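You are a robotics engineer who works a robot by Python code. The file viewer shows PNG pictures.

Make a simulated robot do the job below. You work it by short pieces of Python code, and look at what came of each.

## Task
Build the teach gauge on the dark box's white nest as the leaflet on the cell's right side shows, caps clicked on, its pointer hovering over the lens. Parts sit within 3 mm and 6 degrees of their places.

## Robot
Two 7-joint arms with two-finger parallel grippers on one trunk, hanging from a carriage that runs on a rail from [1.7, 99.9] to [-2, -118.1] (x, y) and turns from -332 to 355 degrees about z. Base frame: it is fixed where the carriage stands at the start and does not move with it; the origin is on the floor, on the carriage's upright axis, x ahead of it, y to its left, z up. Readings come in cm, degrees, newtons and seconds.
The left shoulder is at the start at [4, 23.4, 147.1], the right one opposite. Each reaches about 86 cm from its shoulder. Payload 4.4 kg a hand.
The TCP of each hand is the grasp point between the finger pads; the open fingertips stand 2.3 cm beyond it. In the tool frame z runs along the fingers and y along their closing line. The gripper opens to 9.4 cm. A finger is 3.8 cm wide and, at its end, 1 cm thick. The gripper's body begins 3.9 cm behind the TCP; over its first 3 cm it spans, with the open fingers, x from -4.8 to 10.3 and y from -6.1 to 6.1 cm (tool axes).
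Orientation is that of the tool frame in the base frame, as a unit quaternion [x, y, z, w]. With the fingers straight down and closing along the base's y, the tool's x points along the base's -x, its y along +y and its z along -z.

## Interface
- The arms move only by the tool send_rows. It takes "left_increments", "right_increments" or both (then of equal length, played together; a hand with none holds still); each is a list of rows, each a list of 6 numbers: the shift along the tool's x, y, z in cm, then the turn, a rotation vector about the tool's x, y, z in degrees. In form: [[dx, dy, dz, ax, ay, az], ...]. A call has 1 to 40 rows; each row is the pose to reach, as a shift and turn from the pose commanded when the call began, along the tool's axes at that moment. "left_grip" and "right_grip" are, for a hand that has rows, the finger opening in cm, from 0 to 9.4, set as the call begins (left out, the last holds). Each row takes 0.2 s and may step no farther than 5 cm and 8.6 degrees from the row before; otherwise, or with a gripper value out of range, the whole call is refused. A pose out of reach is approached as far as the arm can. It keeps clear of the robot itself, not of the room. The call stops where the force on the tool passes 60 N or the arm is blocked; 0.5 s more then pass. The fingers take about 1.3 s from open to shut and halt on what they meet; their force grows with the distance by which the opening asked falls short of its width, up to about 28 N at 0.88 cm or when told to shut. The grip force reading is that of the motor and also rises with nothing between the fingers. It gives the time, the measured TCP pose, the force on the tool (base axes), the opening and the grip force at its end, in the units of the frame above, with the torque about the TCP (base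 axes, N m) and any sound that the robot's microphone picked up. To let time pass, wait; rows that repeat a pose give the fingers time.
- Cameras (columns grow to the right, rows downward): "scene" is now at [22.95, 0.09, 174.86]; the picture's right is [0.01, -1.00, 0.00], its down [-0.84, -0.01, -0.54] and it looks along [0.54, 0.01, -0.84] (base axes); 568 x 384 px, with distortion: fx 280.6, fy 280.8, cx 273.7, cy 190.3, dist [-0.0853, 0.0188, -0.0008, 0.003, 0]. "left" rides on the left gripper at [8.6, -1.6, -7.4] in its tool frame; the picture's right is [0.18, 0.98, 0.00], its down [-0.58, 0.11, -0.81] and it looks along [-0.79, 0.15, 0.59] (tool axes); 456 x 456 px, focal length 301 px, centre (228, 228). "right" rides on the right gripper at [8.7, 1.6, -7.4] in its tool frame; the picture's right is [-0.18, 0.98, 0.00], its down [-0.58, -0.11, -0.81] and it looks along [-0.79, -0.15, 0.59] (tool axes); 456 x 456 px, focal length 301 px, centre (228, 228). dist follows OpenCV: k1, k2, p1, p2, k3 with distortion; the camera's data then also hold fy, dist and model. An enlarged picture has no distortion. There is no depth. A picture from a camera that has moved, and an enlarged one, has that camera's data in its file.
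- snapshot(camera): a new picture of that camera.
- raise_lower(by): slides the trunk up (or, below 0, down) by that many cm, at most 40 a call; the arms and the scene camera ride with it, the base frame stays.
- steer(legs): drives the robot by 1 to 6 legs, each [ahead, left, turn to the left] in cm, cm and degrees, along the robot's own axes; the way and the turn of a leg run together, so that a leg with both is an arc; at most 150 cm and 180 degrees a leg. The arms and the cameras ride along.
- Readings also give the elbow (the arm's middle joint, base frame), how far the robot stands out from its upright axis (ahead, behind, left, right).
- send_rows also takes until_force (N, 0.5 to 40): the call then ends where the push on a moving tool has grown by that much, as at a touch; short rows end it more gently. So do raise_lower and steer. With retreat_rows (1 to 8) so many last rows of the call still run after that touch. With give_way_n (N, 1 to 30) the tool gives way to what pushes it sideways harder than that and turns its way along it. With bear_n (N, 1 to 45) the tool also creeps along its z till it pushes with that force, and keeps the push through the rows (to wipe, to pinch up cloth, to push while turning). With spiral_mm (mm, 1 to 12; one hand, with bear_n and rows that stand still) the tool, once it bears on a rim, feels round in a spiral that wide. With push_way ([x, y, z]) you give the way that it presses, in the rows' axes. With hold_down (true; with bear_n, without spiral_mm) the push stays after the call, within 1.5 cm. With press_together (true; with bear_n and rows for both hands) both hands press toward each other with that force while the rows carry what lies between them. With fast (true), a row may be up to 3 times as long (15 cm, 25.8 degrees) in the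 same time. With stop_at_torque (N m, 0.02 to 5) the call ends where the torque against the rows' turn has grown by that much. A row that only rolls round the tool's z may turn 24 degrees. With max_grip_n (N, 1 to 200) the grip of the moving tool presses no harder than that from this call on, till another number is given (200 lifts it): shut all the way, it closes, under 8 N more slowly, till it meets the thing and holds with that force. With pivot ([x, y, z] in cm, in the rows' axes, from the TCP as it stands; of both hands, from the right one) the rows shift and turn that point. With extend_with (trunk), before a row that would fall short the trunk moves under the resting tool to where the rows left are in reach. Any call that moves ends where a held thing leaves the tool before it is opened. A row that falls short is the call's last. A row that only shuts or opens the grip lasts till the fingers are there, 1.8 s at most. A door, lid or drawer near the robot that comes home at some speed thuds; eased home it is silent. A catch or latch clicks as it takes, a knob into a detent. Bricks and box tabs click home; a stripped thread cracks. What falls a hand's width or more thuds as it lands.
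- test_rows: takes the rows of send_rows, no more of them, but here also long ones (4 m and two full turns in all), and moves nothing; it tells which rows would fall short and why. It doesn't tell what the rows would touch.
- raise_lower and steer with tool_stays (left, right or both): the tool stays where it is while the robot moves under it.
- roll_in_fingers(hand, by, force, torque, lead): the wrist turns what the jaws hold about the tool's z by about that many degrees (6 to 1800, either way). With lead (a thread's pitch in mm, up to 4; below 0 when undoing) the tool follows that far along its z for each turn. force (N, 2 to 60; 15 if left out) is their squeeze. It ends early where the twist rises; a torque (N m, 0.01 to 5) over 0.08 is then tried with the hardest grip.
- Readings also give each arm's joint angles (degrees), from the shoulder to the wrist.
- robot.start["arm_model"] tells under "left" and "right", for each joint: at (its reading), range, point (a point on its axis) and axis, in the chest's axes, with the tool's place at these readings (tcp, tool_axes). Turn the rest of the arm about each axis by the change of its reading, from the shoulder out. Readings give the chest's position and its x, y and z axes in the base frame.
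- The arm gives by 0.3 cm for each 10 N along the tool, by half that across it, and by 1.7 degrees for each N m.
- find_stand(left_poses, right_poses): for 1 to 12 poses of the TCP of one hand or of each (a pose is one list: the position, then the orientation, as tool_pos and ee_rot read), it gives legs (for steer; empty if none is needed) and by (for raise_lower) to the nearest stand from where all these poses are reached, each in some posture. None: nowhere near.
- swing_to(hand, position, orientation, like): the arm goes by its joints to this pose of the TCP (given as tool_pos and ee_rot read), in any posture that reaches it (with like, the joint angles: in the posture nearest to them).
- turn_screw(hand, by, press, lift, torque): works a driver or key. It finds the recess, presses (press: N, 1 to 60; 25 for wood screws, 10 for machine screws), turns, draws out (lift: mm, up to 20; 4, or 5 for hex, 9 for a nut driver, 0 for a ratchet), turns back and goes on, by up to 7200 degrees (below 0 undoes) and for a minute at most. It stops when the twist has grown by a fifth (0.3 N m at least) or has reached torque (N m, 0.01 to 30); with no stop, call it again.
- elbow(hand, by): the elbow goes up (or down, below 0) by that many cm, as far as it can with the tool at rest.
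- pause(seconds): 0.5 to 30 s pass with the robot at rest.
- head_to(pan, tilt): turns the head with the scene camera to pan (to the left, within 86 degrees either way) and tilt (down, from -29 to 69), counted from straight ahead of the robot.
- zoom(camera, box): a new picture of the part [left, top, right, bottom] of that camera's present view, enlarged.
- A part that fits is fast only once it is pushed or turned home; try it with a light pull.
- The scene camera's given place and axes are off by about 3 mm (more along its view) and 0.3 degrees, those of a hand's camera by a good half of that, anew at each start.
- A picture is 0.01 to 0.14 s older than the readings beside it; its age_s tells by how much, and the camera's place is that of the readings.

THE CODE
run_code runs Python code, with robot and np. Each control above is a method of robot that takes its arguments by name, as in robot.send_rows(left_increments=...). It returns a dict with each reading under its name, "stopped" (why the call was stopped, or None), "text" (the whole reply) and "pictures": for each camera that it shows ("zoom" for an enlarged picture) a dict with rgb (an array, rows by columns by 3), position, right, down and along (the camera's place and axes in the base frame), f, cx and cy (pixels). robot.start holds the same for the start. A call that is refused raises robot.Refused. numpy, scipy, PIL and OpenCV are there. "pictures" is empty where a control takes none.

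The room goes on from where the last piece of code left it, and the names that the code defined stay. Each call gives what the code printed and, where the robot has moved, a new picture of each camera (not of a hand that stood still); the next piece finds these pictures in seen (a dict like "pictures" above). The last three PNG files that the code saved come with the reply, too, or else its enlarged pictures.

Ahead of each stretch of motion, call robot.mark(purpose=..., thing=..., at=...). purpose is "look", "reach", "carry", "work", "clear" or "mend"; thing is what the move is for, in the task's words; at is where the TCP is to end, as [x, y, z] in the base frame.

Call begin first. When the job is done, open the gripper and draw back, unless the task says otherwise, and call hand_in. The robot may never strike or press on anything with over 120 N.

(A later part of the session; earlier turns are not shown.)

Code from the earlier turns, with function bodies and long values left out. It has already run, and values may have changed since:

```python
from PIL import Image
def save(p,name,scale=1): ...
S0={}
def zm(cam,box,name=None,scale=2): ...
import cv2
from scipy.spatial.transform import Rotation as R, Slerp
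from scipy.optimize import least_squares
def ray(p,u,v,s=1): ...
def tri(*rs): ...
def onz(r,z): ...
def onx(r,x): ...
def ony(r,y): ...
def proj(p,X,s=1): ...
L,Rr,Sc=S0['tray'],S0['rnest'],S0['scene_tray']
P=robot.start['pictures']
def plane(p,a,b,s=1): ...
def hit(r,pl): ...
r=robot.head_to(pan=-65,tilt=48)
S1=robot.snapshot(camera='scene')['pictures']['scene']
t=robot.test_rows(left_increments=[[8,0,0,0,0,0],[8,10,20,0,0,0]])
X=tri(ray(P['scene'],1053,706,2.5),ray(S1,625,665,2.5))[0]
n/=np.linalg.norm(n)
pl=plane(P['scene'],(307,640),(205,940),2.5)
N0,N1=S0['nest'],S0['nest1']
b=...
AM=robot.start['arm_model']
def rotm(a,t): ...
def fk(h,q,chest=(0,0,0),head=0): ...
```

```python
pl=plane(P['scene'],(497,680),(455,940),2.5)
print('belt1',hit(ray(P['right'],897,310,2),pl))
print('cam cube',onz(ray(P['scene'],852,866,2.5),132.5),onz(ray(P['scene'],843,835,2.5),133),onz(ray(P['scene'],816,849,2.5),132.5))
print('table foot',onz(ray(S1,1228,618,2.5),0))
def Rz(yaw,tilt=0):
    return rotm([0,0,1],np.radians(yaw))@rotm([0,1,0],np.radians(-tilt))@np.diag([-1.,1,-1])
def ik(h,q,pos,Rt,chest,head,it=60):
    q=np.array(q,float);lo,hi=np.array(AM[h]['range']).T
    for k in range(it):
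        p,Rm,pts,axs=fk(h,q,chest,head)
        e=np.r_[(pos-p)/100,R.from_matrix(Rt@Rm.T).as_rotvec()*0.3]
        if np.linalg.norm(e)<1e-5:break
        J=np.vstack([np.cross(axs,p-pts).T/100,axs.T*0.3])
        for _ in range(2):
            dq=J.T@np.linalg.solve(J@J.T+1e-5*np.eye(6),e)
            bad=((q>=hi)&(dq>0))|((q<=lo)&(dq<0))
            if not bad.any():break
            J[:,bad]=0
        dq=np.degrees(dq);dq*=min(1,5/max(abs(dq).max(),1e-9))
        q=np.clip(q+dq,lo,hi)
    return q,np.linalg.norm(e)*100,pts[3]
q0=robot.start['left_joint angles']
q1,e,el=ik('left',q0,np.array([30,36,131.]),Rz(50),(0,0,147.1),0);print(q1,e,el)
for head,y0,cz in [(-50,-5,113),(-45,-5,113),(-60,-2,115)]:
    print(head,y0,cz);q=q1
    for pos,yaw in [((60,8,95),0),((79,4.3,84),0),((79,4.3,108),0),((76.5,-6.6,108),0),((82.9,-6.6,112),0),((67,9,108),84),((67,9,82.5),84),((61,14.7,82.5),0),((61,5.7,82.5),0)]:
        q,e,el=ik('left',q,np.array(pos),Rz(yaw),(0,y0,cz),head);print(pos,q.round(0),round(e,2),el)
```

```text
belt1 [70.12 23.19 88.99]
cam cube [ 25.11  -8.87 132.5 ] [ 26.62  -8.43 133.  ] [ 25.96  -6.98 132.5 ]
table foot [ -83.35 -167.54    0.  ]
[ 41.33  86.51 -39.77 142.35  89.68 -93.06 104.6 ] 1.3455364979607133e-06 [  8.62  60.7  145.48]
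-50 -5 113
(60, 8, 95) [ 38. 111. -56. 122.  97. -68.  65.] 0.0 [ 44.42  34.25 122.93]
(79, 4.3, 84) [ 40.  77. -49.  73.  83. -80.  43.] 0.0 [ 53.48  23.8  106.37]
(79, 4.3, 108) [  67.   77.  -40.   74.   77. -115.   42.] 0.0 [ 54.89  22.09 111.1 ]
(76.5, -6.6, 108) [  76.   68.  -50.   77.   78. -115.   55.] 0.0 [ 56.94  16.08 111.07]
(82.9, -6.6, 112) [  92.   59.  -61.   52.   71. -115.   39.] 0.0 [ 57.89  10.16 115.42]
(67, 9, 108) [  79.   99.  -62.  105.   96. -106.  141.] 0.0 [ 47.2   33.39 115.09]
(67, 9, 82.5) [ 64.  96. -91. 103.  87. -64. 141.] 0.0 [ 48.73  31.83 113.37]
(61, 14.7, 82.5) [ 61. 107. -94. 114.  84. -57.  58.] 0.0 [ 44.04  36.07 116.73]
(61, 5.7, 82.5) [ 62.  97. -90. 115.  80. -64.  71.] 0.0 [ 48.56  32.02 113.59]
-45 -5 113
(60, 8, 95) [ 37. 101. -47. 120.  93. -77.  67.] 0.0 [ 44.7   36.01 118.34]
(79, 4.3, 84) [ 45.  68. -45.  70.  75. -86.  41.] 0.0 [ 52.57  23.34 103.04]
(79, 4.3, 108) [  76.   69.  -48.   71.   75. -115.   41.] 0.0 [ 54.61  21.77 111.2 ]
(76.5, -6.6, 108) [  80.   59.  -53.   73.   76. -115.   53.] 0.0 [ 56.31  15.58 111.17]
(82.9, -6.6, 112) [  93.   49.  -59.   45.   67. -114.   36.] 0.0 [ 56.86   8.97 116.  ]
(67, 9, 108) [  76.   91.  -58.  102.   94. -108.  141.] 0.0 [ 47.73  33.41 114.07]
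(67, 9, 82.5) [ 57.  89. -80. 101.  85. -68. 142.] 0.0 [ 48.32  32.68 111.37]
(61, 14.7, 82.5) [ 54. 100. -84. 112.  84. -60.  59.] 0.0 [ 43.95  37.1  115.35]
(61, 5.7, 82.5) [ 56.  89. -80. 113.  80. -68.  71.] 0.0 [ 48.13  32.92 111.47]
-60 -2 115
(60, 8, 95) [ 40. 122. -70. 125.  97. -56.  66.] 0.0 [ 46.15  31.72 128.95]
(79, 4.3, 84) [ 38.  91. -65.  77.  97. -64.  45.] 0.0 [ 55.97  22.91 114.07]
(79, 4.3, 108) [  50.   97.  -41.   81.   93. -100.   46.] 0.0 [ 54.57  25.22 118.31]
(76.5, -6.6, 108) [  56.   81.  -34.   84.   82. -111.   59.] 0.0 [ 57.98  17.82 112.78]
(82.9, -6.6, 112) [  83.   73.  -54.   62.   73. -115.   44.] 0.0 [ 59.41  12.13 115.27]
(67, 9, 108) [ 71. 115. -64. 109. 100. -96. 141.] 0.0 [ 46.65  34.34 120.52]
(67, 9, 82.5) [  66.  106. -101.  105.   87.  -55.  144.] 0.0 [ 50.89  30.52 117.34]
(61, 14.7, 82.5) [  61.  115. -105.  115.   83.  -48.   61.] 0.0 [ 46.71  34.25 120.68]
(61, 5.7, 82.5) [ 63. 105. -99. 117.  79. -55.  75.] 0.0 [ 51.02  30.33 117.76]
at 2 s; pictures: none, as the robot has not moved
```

```python
ST={'r':r}
def pose(h='left',r=None):
    r=r or ST['r'];return np.array(r[h+'_tool_pos'],float),R.from_quat(r[h+'_ee_rot']).as_matrix()
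def yawof(Rm):
    return np.degrees(np.arctan2(-Rm[0,1],Rm[1,1]))
def path(p0,R0,wps,v=3.0,w=7.0,blend=3.0,n=None,acc=1.2):
    """smooth path through waypoints [(pos,Rm),...]; v cm/row, w deg/row"""
    ps=[np.array(p0,float)]+[np.array(a,float) for a,_ in wps]
    rs=[np.zeros(3)]+[R.from_matrix(R0.T@b).as_rotvec(degrees=True) for _,b in wps]
    Q=np.hstack([np.array(ps),np.array(rs)*v/w])
    d=np.r_[0,np.cumsum([max(np.linalg.norm(a[:3]),np.linalg.norm(a[3:]),1e-6) for a in np.diff(Q,axis=0)])]
    M=600;s=np.linspace(0,d[-1],M)
    D=np.stack([np.interp(s,d,Q[:,i]) for i in range(6)],1)
    for i in range(1,len(Q)-1):
        b=blend[i-1] if hasattr(blend,'__len__') else blend
        b=min(b,(d[i]-d[i-1])*(0.5 if i>1 else 0.8),(d[i+1]-d[i])*(0.5 if i<len(Q)-2 else 0.8))
        if b<=0: continue
        A=Q[i]+(Q[i-1]-Q[i])*b/(d[i]-d[i-1]);B=Q[i]+(Q[i+1]-Q[i])*b/(d[i+1]-d[i])
        m=(s>d[i]-b)&(s<d[i]+b);t=((s[m]-d[i]+b)/(2*b))[:,None]
        D[m]=(1-t)**2*A+2*t*(1-t)*Q[i]+t**2*B
    Ltot=d[-1];na=max(1,int(np.ceil(v/acc)))
    def prof(n): return np.array([min(1,(k+1)/na,(n-k)/na) for k in range(n)])
    if n is None:
        n=1
        while prof(n).sum()*v<Ltot:n+=1
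    u=np.cumsum(prof(n));u=u/u[-1]*Ltot
    E=np.stack([np.interp(u,s,D[:,i]) for i in range(6)],1)
    return np.hstack([(E[:,:3]-p0)@R0,E[:,3:]*w/v]).round(3).tolist()
def show(r,h='left'):
    p,Rm=pose(h,r)
    print('t',r['clock'],'stop',r['stopped'],'| pos',p,'yaw %.1f'%yawof(Rm),'lean',np.degrees(Rm[:2,2]),'w',r[h+'_width'],'gf',r[h+'_finger_force'],'F',r[h+'_force'],'M',r[h+'_moment'],'\n   q',r[h+'_joint angles'],'elb',r[h+'_elbow'],'chest',r['chest position'])
    ex={k:v for k,v in r.items() if k not in robot.start}
    if ex:print('   ',ex)
def go(wps,grip=None,v=3.0,w=7.0,blend=3.0,n=None,acc=1.2,**kw):
    p0,R0=pose()
    rows=path(p0,R0,wps,v,w,blend,n,acc)
    if grip is not None:kw['left_grip']=grip
    r=robot.send_rows(left_increments=rows,**kw);ST['r']=r;show(r);return r
print(ik('right',robot.start['right_joint angles'],np.array([33,-17,124.1]),Rz(0),(0,0,147.1),0))
robot.mark(purpose='reach',thing='teach gauge parts',at=[33,37,131.5])
rl=path(*pose('left'),[([35,23,131.5],Rz(5)),([33,37,131.5],Rz(45))],blend=4)
rr=path(*pose('right'),[([33,-17,124.1],Rz(0))],n=len(rl))
r=robot.send_rows(left_increments=rl,right_increments=rr,left_grip=4.0);ST['r']=r;show(r);show(r,'right');print(r['stands out'])
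```

```text
(array([  63.12,   47.62,  -74.7 ,  139.45,   74.45, -100.08,   88.02]), np.float64(1.8092168415513237e-05), array([ 28.87, -49.06, 135.42]))
t 4.4 stop None | pos [ 32.87  37.12 131.73] yaw 45.2 lean [ 0.15 -0.06] w 3.99 gf 0.0 F [-0.7, -0.3, -0.8] M [-0.03, -0.04, 0.02] 
   q [64.6, 84.9, -61.5, 136.8, 90.8, -93.6, 96.5] elb [9.97, 60.56, 145.91] chest [-0.1, -0.03, 146.96]
    {"left joints allow a turn about the tool's z of": [260.0, -70.0], "right joints allow a turn about the tool's z of": [90.0, -260.0]}
t 4.4 stop None | pos [ 32.9  -16.82 123.93] yaw -0.0 lean [0. 0.] w 9.4 gf 0.1 F [0.3, -0.3, 0.7] M [0.02, 0.02, 0.01] 
   q [66.6, 48.0, -78.6, 139.5, 75.1, -97.6, 89.0] elb [29.45, -49.02, 136.77] chest [-0.1, -0.03, 146.96]
    {"left joints allow a turn about the tool's z of": [260.0, -70.0], "right joints allow a turn about the tool's z of": [90.0, -260.0]}
[38.7, 9.4, 67.7, 56.4]
at 4 s; pictures: scene, right, left
```

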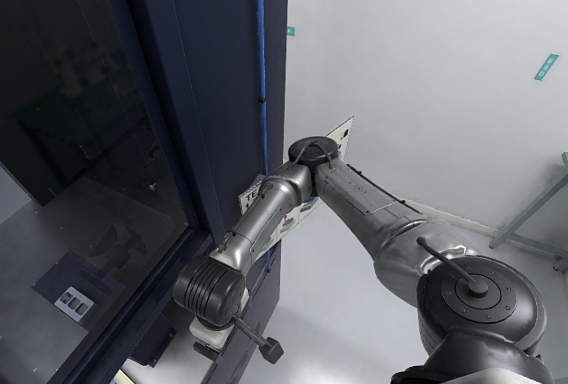

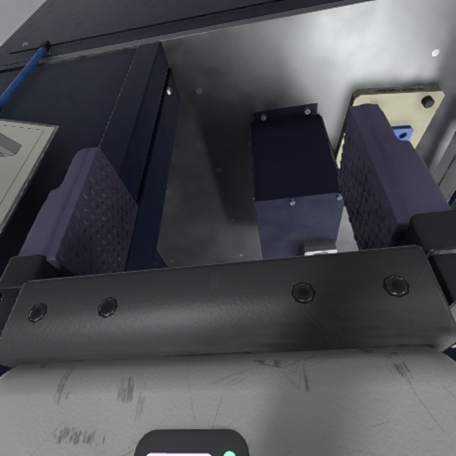

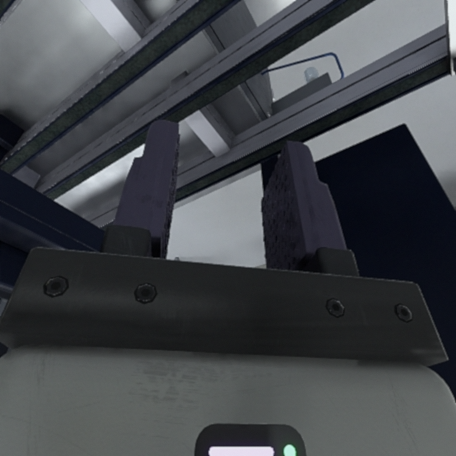

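```python
L2=seen['left'];R2=seen['right']
print(tri(ray(L2,405,124),ray(P['scene'],5,905,2.5)))
print(tri(ray(L2,262,162),ray(P['scene'],100,682,2.5)))
pl=plane(P['scene'],(307,640),(205,940),2.5)
for uv in [(200,45),(60,145)]:
    print('belt2',hit(ray(L2,*uv),pl))
pl=plane(P['scene'],(262,640),(135,940),2.5)
for uv in [(200,45),(60,145),(300,48)]:
    print('belt3',hit(ray(L2,*uv),pl))
save(L2,'a.png',2)
```

```text
(array([19.81, 75.3 , 90.8 ]), [0.13, 0.13])
(array([ 36.04,  46.5 , 120.55]), [1.59, 1.59])
belt2 [ 36.84  38.08 110.07]
belt2 [ 60.02  37.99 107.6 ]
belt3 [ 32.6   34.03 124.  ]
belt3 [ 46.38  34.43 121.04]
belt3 [ 29.38  41.84 113.24]
at 4 s; pictures: a.png
```

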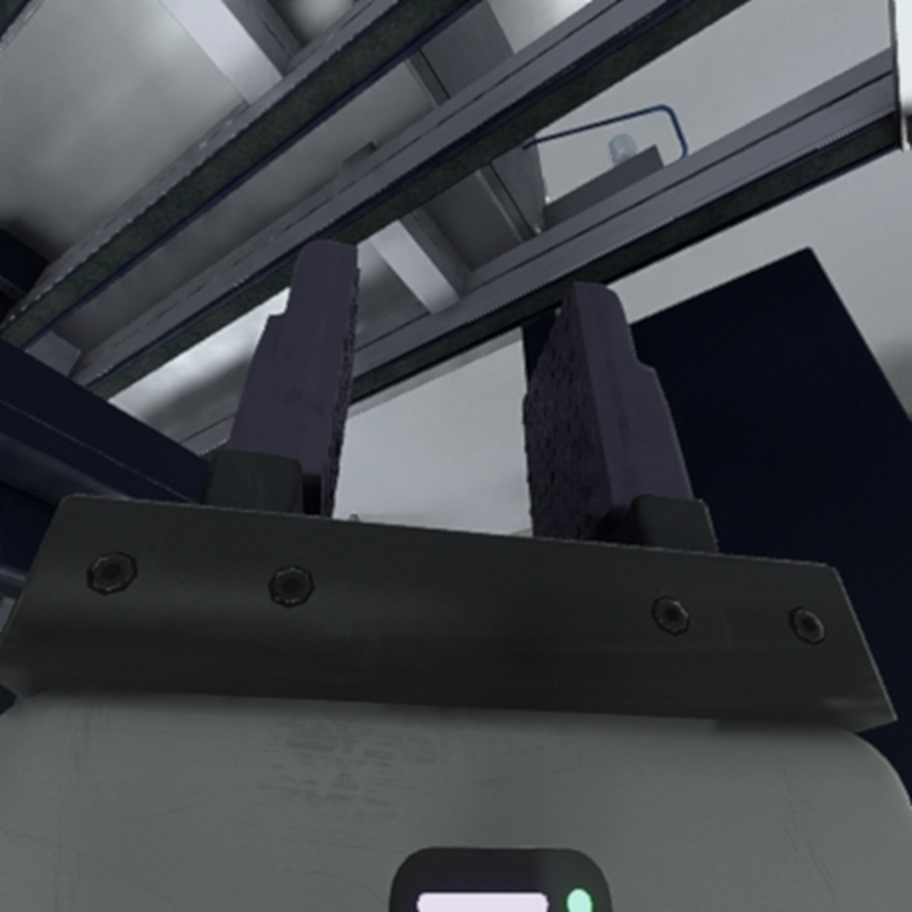

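```python
pl=plane(P['scene'],(307,640),(205,940),2.5)
for uv in [(200,178),(400,25)]:
    print('belt2',hit(ray(L2,*uv,2),pl))
print(tri(ray(P['scene'],1053,706,2.5),ray(S1,625,665,2.5),ray(R2,58,127)))
print(onz(ray(R2,58,127),101),onz(ray(R2,0,121),101))
o=fk('right',r['right_joint angles'],r['chest position'],0);print(o[2],o[3][3])
nn=np.array([-0.943,0.334,0]);a=o[3][3]
print('gap',(o[2][3]-[41.75,-38.5,0])@nn-(4.6*np.sqrt(1-(a@nn)**2)+7*abs(a@nn)))
zm('scene',[220,110,380,270],'a.png');
```

```text
belt2 [ 44.34  34.58 115.05]
belt2 [ 33.85  34.82 115.83]
(array([ 41.61, -38.48, 101.33]), [0.11, 0.11, 0.2])
[ 41.68 -38.9  101.  ] [ 39.73 -44.96 101.  ]
[[  3.9  -16.17 146.96]
 [  3.9  -23.47 146.96]
 [ 10.8  -31.81 143.97]
 [ 29.23 -49.24 136.67]
 [ 32.45 -38.88 137.25]
 [ 32.85 -16.94 140.18]
 [ 32.86 -16.94 134.68]] [ 0.25 -0.13  0.96]
gap 1.8175301757724167
at 4 s; pictures: a.png
```

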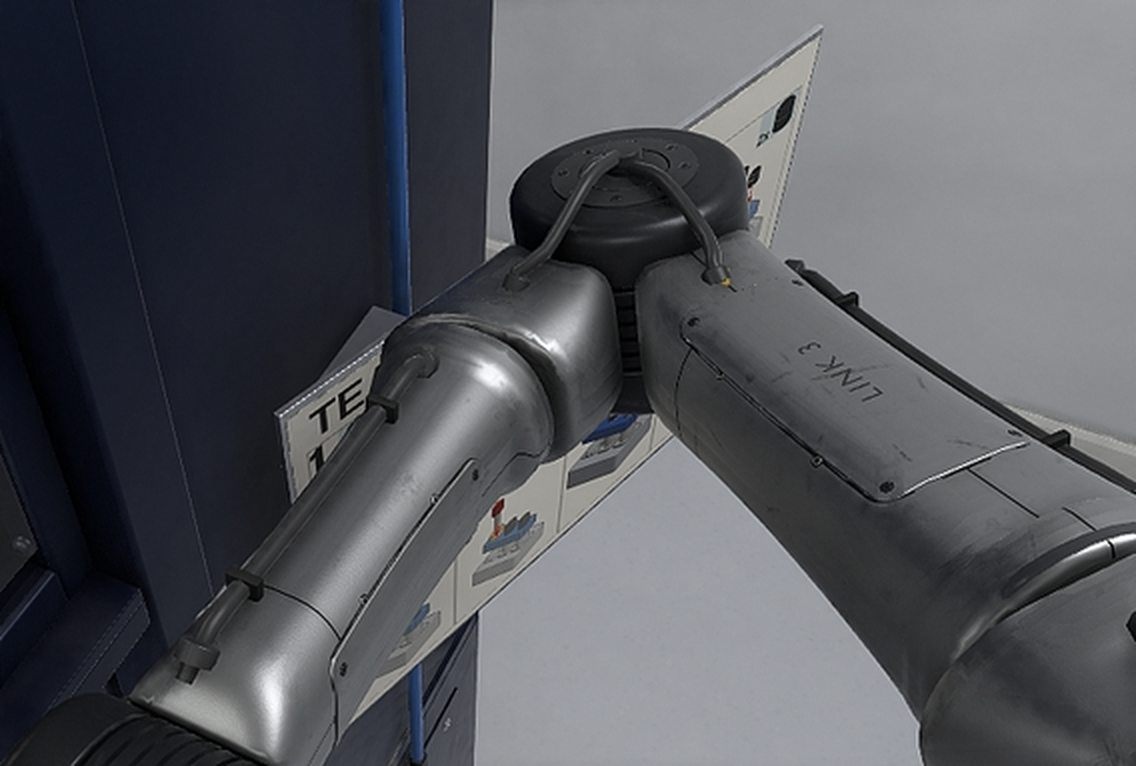

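```python
for nm,sc,ls in [('b2',[(322,770),(275,940)],[(200,178),(400,25)]),('b3',[(307,640),(205,940)],[(400,207),(700,15)]),('b4',[(160,690),(50,945)],[(700,228),(400,370)])]:
    pl=plane(P['scene'],*sc,2.5)
    for uv in ls:print(nm,hit(ray(L2,*uv,2),pl))
```

```text
b2 [56.48 38.26 97.14]
b2 [38.46 38.9  97.5 ]
b3 [55.54 58.18 74.51]
b3 [22.41 53.64 85.79]
b4 [27.54 80.35 74.63]
b4 [-62.77 -71.85 271.67]
at 4 s; pictures: none, as the robot has not moved
```

```python
def ortho(p,z,x0,x1,y0,y1,res=0.1):
    xs=np.arange(x1,x0,-res);ys=np.arange(y1,y0,-res)
    Xg,Yg=np.meshgrid(xs,ys,indexing='ij')
    W=np.stack([Xg.ravel(),Yg.ravel(),np.full(Xg.size,z)],1)
    uv=proj(p,W).astype('float32');uv[(W-p['position'])@p['along']<=0]=-10
    uv=uv.reshape(*Xg.shape,2)
    return cv2.remap(np.asarray(p['rgb']).astype('uint8'),uv[...,0],uv[...,1],cv2.INTER_CUBIC)
rows=[]
for z_ in [84,88,92]:
    rows.append(np.vstack([ortho(p,z_,30,60,15,75,0.12) for p in [P['scene'],L2,P['left']]]))
im=np.hstack(rows);Image.fromarray((255*(im/255.)**0.6).astype('uint8')).save('a.png')
```

```text
at 4 s; pictures: a.png
```

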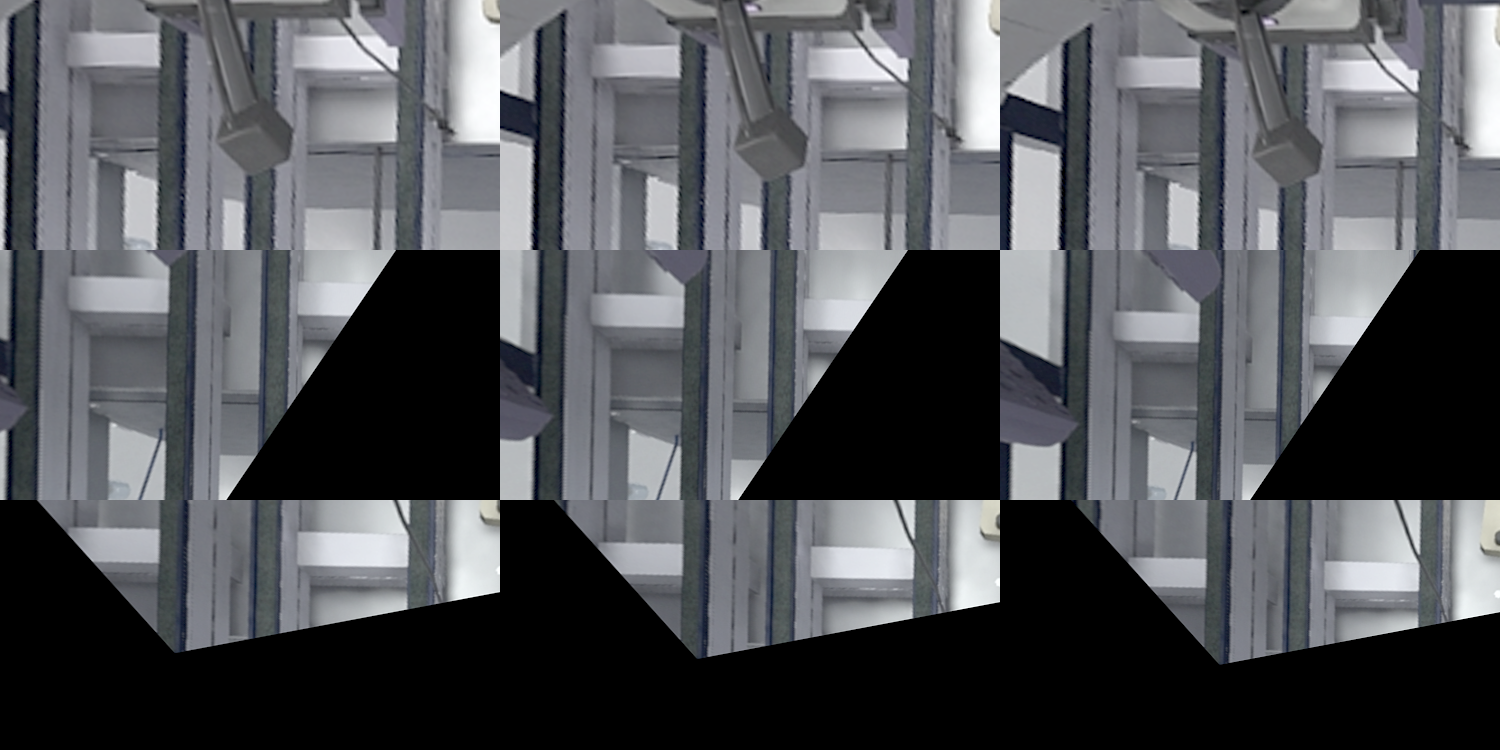

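```python
def crop(p,box,s,g=0.6):
    im=Image.fromarray((255*(np.asarray(p['rgb'])/255.)**g).astype('uint8')).crop(box);return im.resize((im.width*s,im.height*s),Image.LANCZOS)
crop(P['scene'],(140,200,260,320),8).save('a.png');crop(P['left'],(180,0,340,220),4).save('b.png')
lc=[(485,0),(487,30),(492,70),(505,125),(512,200),(520,280),(530,380)]
lc=np.array(lc,float);tt=np.linspace(0,6,200);lcd=np.stack([np.interp(tt,range(7),lc[:,i]) for i in range(2)],1)
for uv in [(525,715),(505,690),(490,672),(455,635),(440,615)]:
    res=[tri(ray(P['scene'],*uv,2.5),ray(P['left'],*q,2)) for q in lcd]
    i=np.argmin([x[1][0] for x in res]);print(uv,res[i],lcd[i])
```

```text
(525, 715) (array([46.46, 21.84, 82.55]), [1.67, 1.67]) [485.   0.]
(505, 690) (array([45.05, 21.41, 93.51]), [0.01, 0.01]) [485.06   0.9 ]
(490, 672) (array([ 45.01,  21.43, 100.71]), [0.0, 0.0]) [489.09  46.68]
(455, 635) (array([ 44.9 ,  21.87, 112.51]), [0.01, 0.01]) [507.64 153.27]
(440, 615) (array([ 45.05,  21.92, 117.21]), [0.01, 0.01]) [513.77 217.69]
at 4 s; pictures: a.png, b.png
```

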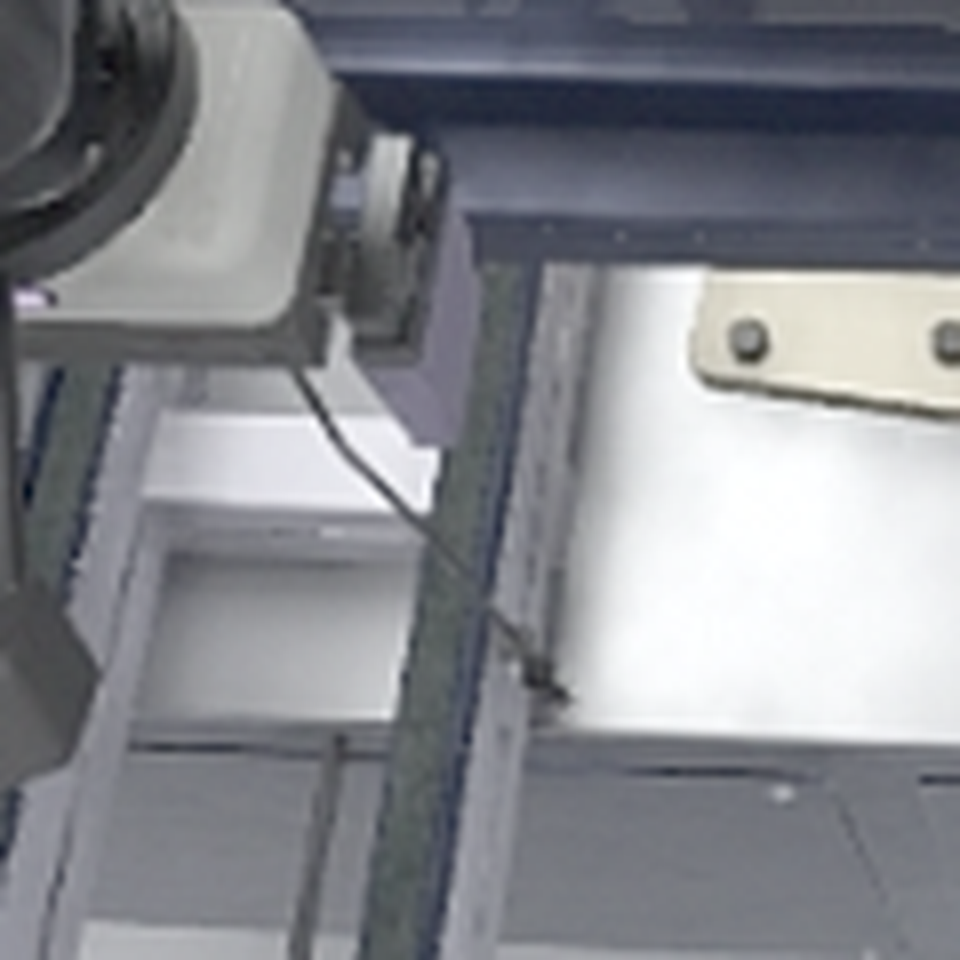

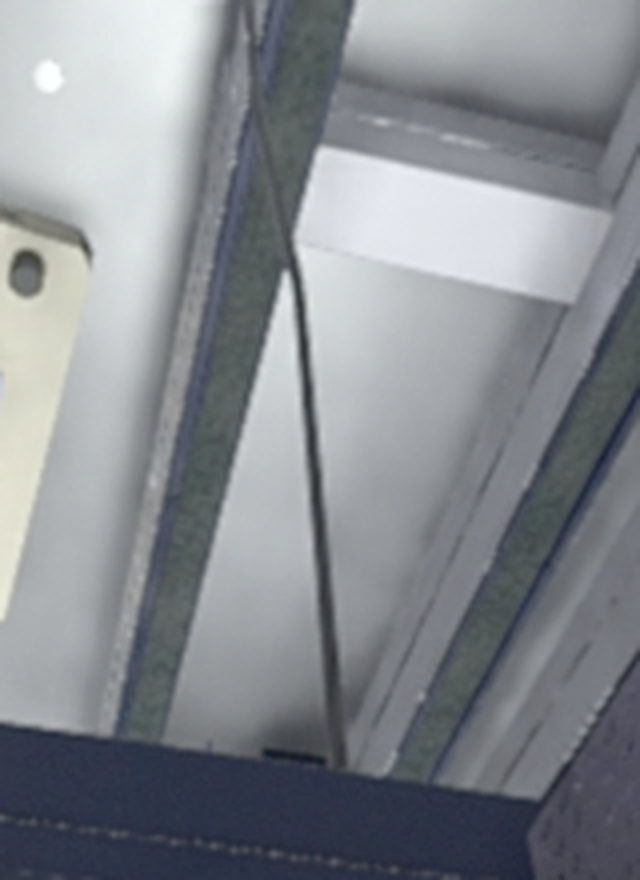

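```python
OBS={'beam':([43.9,-30,127.3],[54,80,131.5]),'glass':([47,-30,131],[49,80,220]),'post':([43.5,-80,0],[54,-29.5,220]),'table':([43.5,-80,0],[160,22,78]),
 'box':([61,-17.8,78],[91,-3.4,99.2]),'conv':([-100,22.3,70],[200,70,90.5]),'cable':([44.7,21.2,78],[45.3,22,128]),'panel':([19.8,75,90],[48,80,200])}
def bd(Pn,b):
    return np.linalg.norm(np.maximum(np.maximum(np.array(b[0])-Pn,Pn-np.array(b[1])),0),axis=1)
def leafd(Pn):
    A=np.array([41.75,-38.5,0]);u=np.array([-0.334,-0.943,0]);Lc=np.stack([(Pn-A)@u,(Pn-A)@nn,Pn[:,2]],1);return bd(Lc,([0,-0.5,101],[42,0,132]))
def clear(h,q,chest,head):
    p,Rm,pts,axs=fk(h,q,chest,head)
    t=np.linspace(0,1,15)[:,None]
    Pn=np.vstack([pts[1]+(pts[3]-pts[1])*t,pts[3]+(pts[4]-pts[3])*t,pts[4]+(pts[5]-pts[4])*t,pts[3]+3*axs[3],pts[3]-3*axs[3],pts[5]])
    rad=np.r_[np.full(15,5.5),np.full(15,4.7),np.full(15,4),5.5,5.5,5.8]
    d={k:float((bd(Pn,b)-rad).min()) for k,b in OBS.items()};d['leaf']=float((leafd(Pn)-rad).min())
    return {k:round(v,1) for k,v in sorted(d.items(),key=lambda x:x[1])[:3]}
seq=[((45,6,98),0),((60,6,95),0),((79,4.3,84),0),((80,9.4,84),20),((79,4.3,108),0),((76.5,-6.6,108),0),((82.9,-6.6,112),0),((67,10,108),84),((67,10,82.5),84),((61,14.7,82.5),0),((70,8,110),0),((76.5,-6.6,110),0),((61,5.7,82.5),0),((72.5,4,82.5),0),((72.5,12.5,84),0)]
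for h,head,y0,cz in [('left',-60,-30,114),('left',-55,-28,114),('right',60,23,114)]:
    print(h,head,y0,cz);q=r[h+'_joint angles']
    p0=fk(h,q,(0,y0,cz),head)[0]
    for pos,yaw in seq:
        for t in np.linspace(0.1,1,10):
            q,e,el=ik(h,q,p0+(np.array(pos)-p0)*t,Rz(yaw),(0,y0,cz),head)
        p0=np.array(pos)
        print(pos,q.round(0),round(e,2),el.round(0),clear(h,q,(0,y0,cz),head))
```

```text
left -60 -30 114
(45, 6, 98) [ 113.  147.  -82.  121.   85. -115.   32.] 11.21 [ 28.  14. 105.] {'beam': 4.1, 'cable': 7.0, 'conv': 8.3}
(60, 6, 95) [ 121.  146.  -90.  107.   70. -114.   17.] 0.0 [30. 12. 99.] {'cable': 5.6, 'conv': 7.7, 'box': 9.5}
(79, 4.3, 84) [ 137.  120. -118.   60.   64.  -91.    4.] 0.0 [ 46.   4. 101.] {'box': 2.0, 'cable': 10.4, 'conv': 14.0}
(80, 9.4, 84) [ 139.  117. -116.   45.   62.  -89.   14.] 0.0 [ 48.   3. 102.] {'box': 6.1, 'conv': 10.3, 'cable': 11.5}
(79, 4.3, 108) [ 109.  110.  -75.   62.   67. -115.    6.] 0.0 [ 49.   5. 112.] {'beam': 7.7, 'cable': 9.9, 'box': 10.8}
(76.5, -6.6, 108) [ 110.  110.  -82.   81.   79. -115.   28.] 0.0 [ 49.   5. 111.] {'beam': 8.1, 'cable': 10.1, 'box': 10.7}
(82.9, -6.6, 112) [  93.   98.  -63.   59.   73. -115.   17.] 0.0 [ 53.  -1. 115.] {'beam': 3.9, 'glass': 8.1, 'box': 9.6}
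(67, 10, 108) [ 100.  131.  -72.   85.   81. -115.   95.] 0.0 [ 37.  13. 111.] {'cable': 2.8, 'beam': 4.3, 'glass': 9.8}
(67, 10, 82.5) [ 118.  138. -109.   82.   70.  -88.   92.] 0.0 [ 34.  11. 101.] {'cable': 3.6, 'box': 7.6, 'conv': 8.3}
(61, 14.7, 82.5) [ 106.  146. -109.   87.   77.  -80.    4.] 0.0 [ 29.  14. 105.] {'cable': 1.3, 'conv': 5.4, 'box': 12.3}
(70, 8, 110) [  86.  128.  -70.   81.   90. -107.   13.] 0.0 [ 39.  12. 117.] {'beam': 1.9, 'cable': 4.1, 'glass': 6.6}
(76.5, -6.6, 110) [  83.  112.  -67.   80.   90. -107.   29.] 0.0 [ 48.   6. 117.] {'beam': 2.4, 'glass': 6.1, 'cable': 9.6}
(61, 5.7, 82.5) [  96.  140. -114.  100.   82.  -70.   22.] 0.0 [ 32.  14. 110.] {'box': 3.3, 'cable': 3.4, 'beam': 12.7}
(72.5, 4, 82.5) [ 102.  123. -117.   78.   87.  -72.   17.] 0.0 [ 42.  10. 109.] {'box': 1.6, 'cable': 6.1, 'beam': 10.2}
(72.5, 12.5, 84) [ 102.  125. -114.   65.   90.  -75.    2.] 0.0 [ 41.  10. 109.] {'cable': 4.6, 'conv': 8.0, 'box': 10.1}
left -55 -28 114
(45, 6, 98) [ 114.  147.  -86.  130.   86. -115.   36.] 5.96 [ 24.  18. 105.] {'conv': 5.1, 'beam': 5.3, 'cable': 7.5}
(60, 6, 95) [ 74. 136. -93. 110.  96. -72.  28.] 0.0 [ 31.  18. 121.] {'cable': 1.6, 'beam': 5.0, 'box': 9.5}
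(79, 4.3, 84) [  81.  101. -112.   62.  107.  -64.   12.] 0.0 [ 49.   7. 114.] {'box': 2.0, 'beam': 5.6, 'cable': 7.5}
(80, 9.4, 84) [  81.   99. -117.   51.  116.  -64.   20.] 0.0 [ 50.   7. 113.] {'beam': 6.3, 'box': 7.0, 'cable': 8.4}
(79, 4.3, 108) [  79.  106.  -66.   65.   87. -104.   14.] 0.0 [ 48.   9. 117.] {'beam': 2.2, 'glass': 5.9, 'cable': 6.4}
(76.5, -6.6, 108) [  80.  104.  -67.   82.   90. -104.   34.] 0.0 [ 48.   8. 116.] {'beam': 2.6, 'glass': 6.3, 'cable': 7.3}
(82.9, -6.6, 112) [  83.   90.  -54.   59.   74. -114.   21.] 0.0 [ 54.   1. 115.] {'beam': 3.7, 'glass': 8.0, 'box': 10.0}
(67, 10, 108) [  86.  127.  -73.   89.   92. -104.  102.] 0.0 [ 36.  17. 116.] {'cable': -0.1, 'beam': 2.3, 'glass': 7.1}
(67, 10, 82.5) [ 101.  126. -116.   86.   84.  -72.  101.] 0.0 [ 37.  16. 109.] {'cable': 0.2, 'box': 7.6, 'conv': 9.0}
(61, 14.7, 82.5) [  95.  135. -115.   92.   85.  -69.   13.] 0.0 [ 31.  18. 110.] {'cable': -1.3, 'conv': 5.4, 'box': 12.3}
(70, 8, 110) [  78.  122.  -68.   84.   95. -102.   18.] 0.0 [ 39.  15. 119.] {'beam': 0.7, 'cable': 1.6, 'glass': 4.8}
(76.5, -6.6, 110) [  73.  104.  -59.   81.   92. -106.   33.] 0.0 [ 49.   8. 117.] {'beam': 1.5, 'glass': 5.2, 'cable': 7.6}
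(61, 5.7, 82.5) [  78.  127. -114.  103.   89.  -56.   30.] 0.0 [ 36.  17. 117.] {'cable': 1.3, 'box': 3.3, 'beam': 4.7}
(72.5, 4, 82.5) [  83.  111. -114.   80.   98.  -61.   22.] 0.0 [ 45.  12. 114.] {'box': 1.6, 'cable': 3.1, 'beam': 5.2}
(72.5, 12.5, 84) [  85.  115. -114.   70.  103.  -64.    7.] 0.0 [ 43.  13. 114.] {'cable': 2.4, 'beam': 5.3, 'conv': 8.0}
right 60 23 114
(45, 6, 98) [ -63.   36.   86.  144.   90. -115.   61.] 3.23 [ 31. -19. 100.] {'beam': 7.3, 'post': 10.4, 'cable': 11.0}
(60, 6, 95) [ -59.   48.   75.  124.   78. -108.   52.] 0.0 [ 39. -17. 102.] {'post': 7.1, 'box': 7.3, 'beam': 11.4}
(79, 4.3, 84) [-48.  68.  47.  75.  77. -84.  30.] 0.0 [ 50.  -9. 105.] {'box': -1.3, 'beam': 14.1, 'cable': 14.2}
(80, 9.4, 84) [-44.  75.  37.  75.  82. -79.  16.] 0.0 [ 52.  -7. 107.] {'box': 0.5, 'conv': 10.3, 'beam': 12.1}
(79, 4.3, 108) [ -61.   76.   89.   78.   76. -115.   31.] 0.0 [ 52.  -8. 111.] {'box': 7.0, 'beam': 8.1, 'glass': 11.9}
(76.5, -6.6, 108) [ -66.   66.   98.   76.   72. -115.   18.] 1.36 [ 47. -13. 109.] {'box': 9.3, 'beam': 9.7, 'post': 9.9}
(82.9, -6.6, 112) [ -66.   81.  109.   52.   62. -115.    5.] 1.74 [ 53.  -6. 114.] {'beam': 5.8, 'box': 8.5, 'glass': 9.8}
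(67, 10, 108) [ -66.   67.   92.  109.   89. -115.  -28.] 0.84 [ 48. -12. 109.] {'beam': 7.2, 'box': 9.0, 'post': 10.5}
(67, 10, 82.5) [-65.  62.  52. 106.  75. -79. -31.] 0.0 [ 46. -14. 106.] {'box': -0.0, 'conv': 9.0, 'post': 10.4}
(61, 14.7, 82.5) [-55.  59.  45. 118.  68. -86.  64.] 0.0 [ 44. -13. 102.] {'box': 3.9, 'conv': 5.4, 'post': 10.4}
(70, 8, 110) [ -66.   69.   94.  102.   86. -115.   49.] 2.06 [ 48. -12. 110.] {'beam': 7.8, 'box': 8.7, 'post': 11.0}
(76.5, -6.6, 110) [ -66.   67.  100.   76.   71. -115.   18.] 2.68 [ 48. -13. 110.] {'box': 9.2, 'beam': 9.3, 'post': 10.1}
(61, 5.7, 82.5) [-59.  46.  56. 116.  66. -90.  48.] 0.0 [ 37. -17. 100.] {'box': 2.1, 'post': 7.6, 'conv': 12.7}
(72.5, 4, 82.5) [-52.  58.  52.  91.  71. -87.  36.] 0.0 [ 45. -13. 102.] {'box': -3.8, 'post': 10.5, 'conv': 14.2}
(72.5, 12.5, 84) [-46.  66.  43.  95.  73. -86.  48.] 0.0 [ 49. -10. 103.] {'box': -1.0, 'conv': 8.0, 'post': 13.9}
at 4 s; pictures: none, as the robot has not moved
```

```python
def ik_el(h,q,pos,Rt,chest,head,ez):
    lo,hi=np.array(AM[h]['range']).T
    def f(q):
        p,Rm,pts,axs=fk(h,q,chest,head)
        return np.r_[p-pos,R.from_matrix(Rt@Rm.T).as_rotvec()*30,pts[3][2]-ez]
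    s=least_squares(f,np.clip(q,lo+.1,hi-.1),bounds=(lo,hi),max_nfev=25,xtol=1e-4,ftol=1e-4)
    return s.x,np.linalg.norm(s.fun)
keys=[((79,4.3,84),0),((76.5,-6.6,107),0),((82.9,-6.6,112),0),((67,10,82.5),84),((61,14.7,82.5),0),((61,5.7,82.5),0),((72.5,4,82.5),0)]
for h,head,y0,cz in [('left',-60,-30,114),('left',-50,-32,114),('right',60,28,114),('right',50,30,114)]:
    print(h,head,y0,cz)
    for pos,yaw in keys:
        out=[]
        for ez in [100,104,108,112,116,120]:
            q,e=ik_el(h,np.array([90,115,-90,80,90,-85,20.]),np.array(pos),Rz(yaw),(0,y0,cz),head,ez)
            c=clear(h,q,(0,y0,cz),head);k=list(c)[0]
            out.append('%d:%s %.1f'%(ez,k,c[k]) if e<0.3 else '%d: --'%ez)
        print('  ',pos,out)
```

```text
left -60 -30 114
   (79, 4.3, 84) ['100:box 2.0', '104:box 2.0', '108:box 2.0', '112:box 2.0', '116:box 2.0', '120:beam 1.0']
   (76.5, -6.6, 107) ['100: --', '104: --', '108: --', '112:beam 7.0', '116:beam 2.9', '120:beam -1.2']
   (82.9, -6.6, 112) ['100: --', '104: --', '108: --', '112: --', '116:beam 3.1', '120:beam -1.1']
   (67, 10, 82.5) ['100:cable 3.9', '104:cable 2.9', '108:cable 2.5', '112:cable 2.8', '116:cable 3.8', '120:beam -0.2']
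   (61, 14.7, 82.5) ['100: --', '104:cable 1.4', '108:cable 0.9', '112:cable 0.8', '116:cable 0.6', '120:cable 1.2']
   (61, 5.7, 82.5) ['100:box 3.3', '104:box 3.3', '108:box 3.3', '112:cable 3.3', '116:box 3.3', '120:beam 1.7']
   (72.5, 4, 82.5) ['100:box 1.6', '104:box 1.6', '108:box 1.6', '112:box 1.6', '116:box 1.6', '120:beam -0.1']
left -50 -32 114
   (79, 4.3, 84) ['100:box 2.0', '104:box 2.0', '108:box 2.0', '112:box 2.0', '116:box 2.0', '120:beam 1.4']
   (76.5, -6.6, 107) ['100: --', '104: --', '108: --', '112:beam 7.0', '116:beam 2.9', '120:beam -1.2']
   (82.9, -6.6, 112) ['100: --', '104: --', '108: --', '112: --', '116:beam 3.2', '120:beam -1.1']
   (67, 10, 82.5) ['100:cable 3.2', '104:cable 2.3', '108:cable 1.9', '112:cable 2.2', '116:cable 3.2', '120:beam -0.1']
   (61, 14.7, 82.5) ['100:cable 1.4', '104:cable 0.6', '108:cable 0.2', '112:cable 0.0', '116:cable -0.1', '120:cable 0.6']
   (61, 5.7, 82.5) ['100:box 3.3', '104:box 3.3', '108:cable 2.9', '112:cable 2.5', '116:cable 2.8', '120:beam 1.6']
   (72.5, 4, 82.5) ['100:box 1.6', '104:box 1.6', '108:box 1.6', '112:box 1.6', '116:box 1.6', '120:beam 0.0']
right 60 28 114
   (79, 4.3, 84) ['100:box -2.9', '104:box -1.2', '108:box 0.7', '112:box 2.0', '116:box 2.0', '120:beam -0.0']
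   (76.5, -6.6, 107) ['100: --', '104: --', '108: --', '112:beam 7.1', '116:beam 2.9', '120:beam -1.2']
   (82.9, -6.6, 112) ['100: --', '104: --', '108: --', '112: --', '116:beam 3.5', '120:beam -1.1']
   (67, 10, 82.5) ['100:box 1.9', '104:box 1.5', '108:box 1.8', '112:box 2.8', '116:beam 3.3', '120:beam -0.4']
   (61, 14.7, 82.5) ['100:conv 5.4', '104:conv 5.4', '108:conv 5.4', '112:conv 5.4', '116:beam 3.3', '120:beam -0.5']
   (61, 5.7, 82.5) ['100:box 3.0', '104:box 2.7', '108:box 2.5', '112:box 2.5', '116:box 2.8', '120:beam -0.5']
   (72.5, 4, 82.5) ['100:box -2.7', '104:box -2.4', '108:box -0.9', '112:box 0.3', '116:box 1.4', '120:beam -0.3']
right 50 30 114
   (79, 4.3, 84) ['100: --', '104: --', '108: --', '112:box 2.0', '116:box 2.0', '120:beam 0.1']
   (76.5, -6.6, 107) ['100: --', '104: --', '108: --', '112:beam 7.1', '116:beam 2.9', '120:beam -1.2']
   (82.9, -6.6, 112) ['100: --', '104: --', '108: --', '112: --', '116:beam 3.6', '120:beam -1.1']
   (67, 10, 82.5) ['100:box 1.8', '104:box 1.3', '108:box 1.7', '112:box 2.7', '116:beam 3.3', '120:beam -0.4']
   (61, 14.7, 82.5) ['100:conv 5.4', '104:conv 5.4', '108:conv 5.4', '112:conv 5.4', '116:beam 3.3', '120:beam -0.5']
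   (61, 5.7, 82.5) ['100:box 2.8', '104:box 2.5', '108:box 2.4', '112:box 2.4', '116:box 2.7', '120:beam -0.5']
   (72.5, 4, 82.5) ['100:box -2.8', '104:box -2.4', '108:box -1.0', '112:box 0.3', '116:box 1.4', '120:beam -0.2']
at 4 s; pictures: none, as the robot has not moved
```

```python
ql=np.array(r['left_joint angles']);qr=np.array(r['right_joint angles']);pL,RL=pose()
ok=True
for y0,hd in [(-5,0),(-5,-8),(-5,-16),(-5,-25)]:
    ql,e,el=ik('left',ql,pL,RL,(0,y0,147),hd);print(y0,hd,ql.round(0),round(e,2),el,clear('left',ql,(0,y0,147),hd),clear('right',qr,(0,y0,147),hd))
for y0,hd,cz in [(-18,-25,147),(-31,-25,147),(-31,-25,135),(-31,-25,125),(-31,-25,114),(-31,-35,114),(-31,-48,114),(-31,-60,114)]:
    c=(-0.5,y0,cz);a,b=clear('left',ql,c,hd),clear('right',qr,c,hd);print(y0,hd,cz,fk('left',ql,c,hd)[0],a,b)
    ok&=min(a.values())>1.5 and min(b.values())>1.5
if ok:
    robot.mark(purpose='reach',thing='teach gauge parts',at=[50.6,-15.6,98.7])
    r=robot.steer(legs=[[-0.08,-5,0],[0,0,-25]],tool_stays='left');ST['r']=r;print(r['text'])
```

```text
-5 0 [ 63.  92. -62. 132.  91. -90.  86.] 0.0 [  6.08  55.95 147.59] {'glass': 8.4, 'beam': 14.0, 'panel': 17.9} {'leaf': 2.0, 'post': 6.3, 'beam': 8.2}
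-5 -8 [ 62. 107. -66. 136.  94. -82.  84.] 0.0 [  5.64  54.87 151.98] {'glass': 8.4, 'beam': 14.0, 'panel': 18.9} {'leaf': 7.4, 'post': 7.8, 'beam': 10.4}
-5 -16 [ 63. 122. -73. 139.  95. -76.  80.] 0.0 [  5.07  52.63 155.63] {'glass': 8.4, 'beam': 14.0, 'panel': 21.0} {'post': 10.7, 'leaf': 11.9, 'beam': 13.2}
-5 -25 [ 66. 138. -81. 141.  96. -71.  74.] 0.0 [  4.18  49.23 158.06] {'glass': 8.4, 'beam': 14.0, 'cable': 21.9} {'post': 15.0, 'leaf': 15.2, 'beam': 17.5}
-18 -25 147 [ 32.37  24.12 131.73] {'glass': 8.9, 'beam': 14.3, 'cable': 17.8} {'leaf': 11.7, 'post': 15.5, 'beam': 23.2}
-31 -25 147 [ 32.37  11.12 131.73] {'glass': 8.9, 'beam': 14.3, 'cable': 19.7} {'leaf': 8.1, 'post': 15.5, 'beam': 32.4}
-31 -25 135 [ 32.37  11.12 119.73] {'beam': 6.6, 'glass': 8.9, 'cable': 12.0} {'leaf': 5.4, 'post': 15.5, 'beam': 31.4}
-31 -25 125 [ 32.37  11.12 109.73] {'beam': 5.8, 'glass': 9.7, 'cable': 10.1} {'leaf': 5.4, 'post': 15.5, 'beam': 32.5}
-31 -25 114 [32.37 11.12 98.73] {'cable': 10.1, 'beam': 11.1, 'glass': 16.0} {'leaf': 5.4, 'post': 15.5, 'table': 30.3}
-31 -35 114 [39.18  4.77 98.73] {'beam': 7.5, 'cable': 11.5, 'glass': 12.1} {'leaf': 9.3, 'post': 20.9, 'table': 33.8}
-31 -48 114 [46.21 -5.07 98.73] {'beam': 5.8, 'glass': 10.3, 'cable': 10.4} {'leaf': 15.6, 'post': 28.7, 'table': 39.4}
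-31 -60 114 [ 50.58 -15.35  98.73] {'beam': 1.2, 'glass': 6.0, 'post': 8.4} {'leaf': 22.5, 'post': 36.4, 'table': 45.5}
at 4 s; pictures: none, as the robot has not moved
```

```python
robot.mark(purpose='reach',thing='teach gauge parts',at=[50.6,-15.6,98.7])
r=robot.steer(legs=[[-0.08,-5,0],[0,0,-25]],tool_stays='left');ST['r']=r;print(r['text'])
def clr(r=None,h='left'):
    r=r or ST['r'];return clear(h,r[h+'_joint angles'],r['chest position'],r['robot x, y, heading'][2])
print(clr(),clr(h='right'))
```

```text
clock: 9.7
left_tool_pos: [32.58, 37.29, 131.77]
left_ee_rot: [-0.386, 0.922, 0.003, 0.001]
left_force: [0.4, 0.5, -0.3]
left_moment: [0.01, 0.03, -0.01]
left_width: 3.99
left_finger_force: 0.0
left_joint angles: [66.1, 137.4, -81.2, 140.6, 95.1, -71.8, 73.7]
left_elbow: [3.93, 48.95, 157.8]
right_tool_pos: [22.97, -34.21, 124.1]
right_ee_rot: [0.213, 0.977, -0.001, -0.001]
right_force: [-0.3, -0.2, -1.0]
right_moment: [-0.03, -0.01, -0.04]
right_width: 9.4
right_finger_force: 0.2
right_joint angles: [66.4, 48.0, -78.7, 139.4, 74.9, -97.5, 88.9]
right_elbow: [6.2, -62.1, 136.7]
trunk travel left (down, up): [-60.8, 16.2]
robot x, y, heading: [-0.35, -5.06, -24.5]
stands out: [38.7, 26.8, 59.0, 56.4]
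chest position: [-0.11, -5.21, 147.11]
chest axes: [[0.9096, -0.4155, 0.0], [0.4155, 0.9096, 0.0], [0.0, 0.0, 1.0]]
head pan, tilt: [-64.9, 48.0]
{'glass': 8.7, 'beam': 14.2, 'cable': 22.1} {'post': 14.8, 'leaf': 15.1, 'beam': 17.3}
at 10 s; pictures: scene, right, left
```

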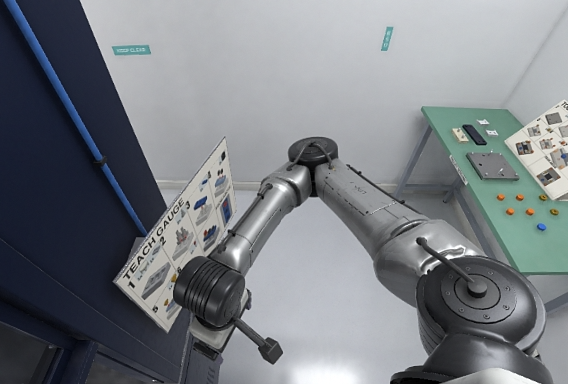

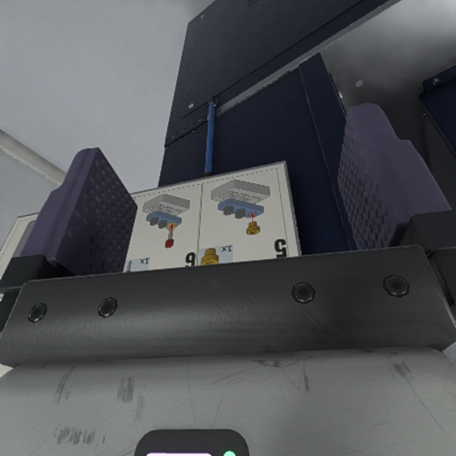

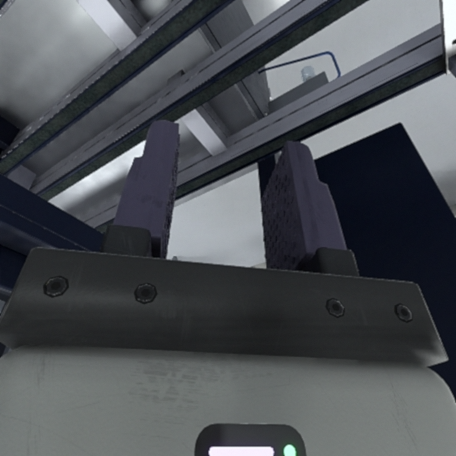

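```python
S3=seen['scene']
for uv in [(522,273),(421,107)]:print(onz(ray(S3,*uv),80),onz(ray(S3,*uv),90))
zm('scene',[105,130,255,335],'a.png',2.5)
p=zm('right',[120,150,300,280],None);Image.fromarray(p['rgb']).rotate(180).resize((912,660),Image.LANCZOS).save('b.png')
```

```text
[-79.66 -64.44  80.  ] [-69.86 -59.79  90.  ]
[ -79.81 -179.95   80.  ] [ -69.99 -163.28   90.  ]
at 10 s; pictures: a.png, b.png
```

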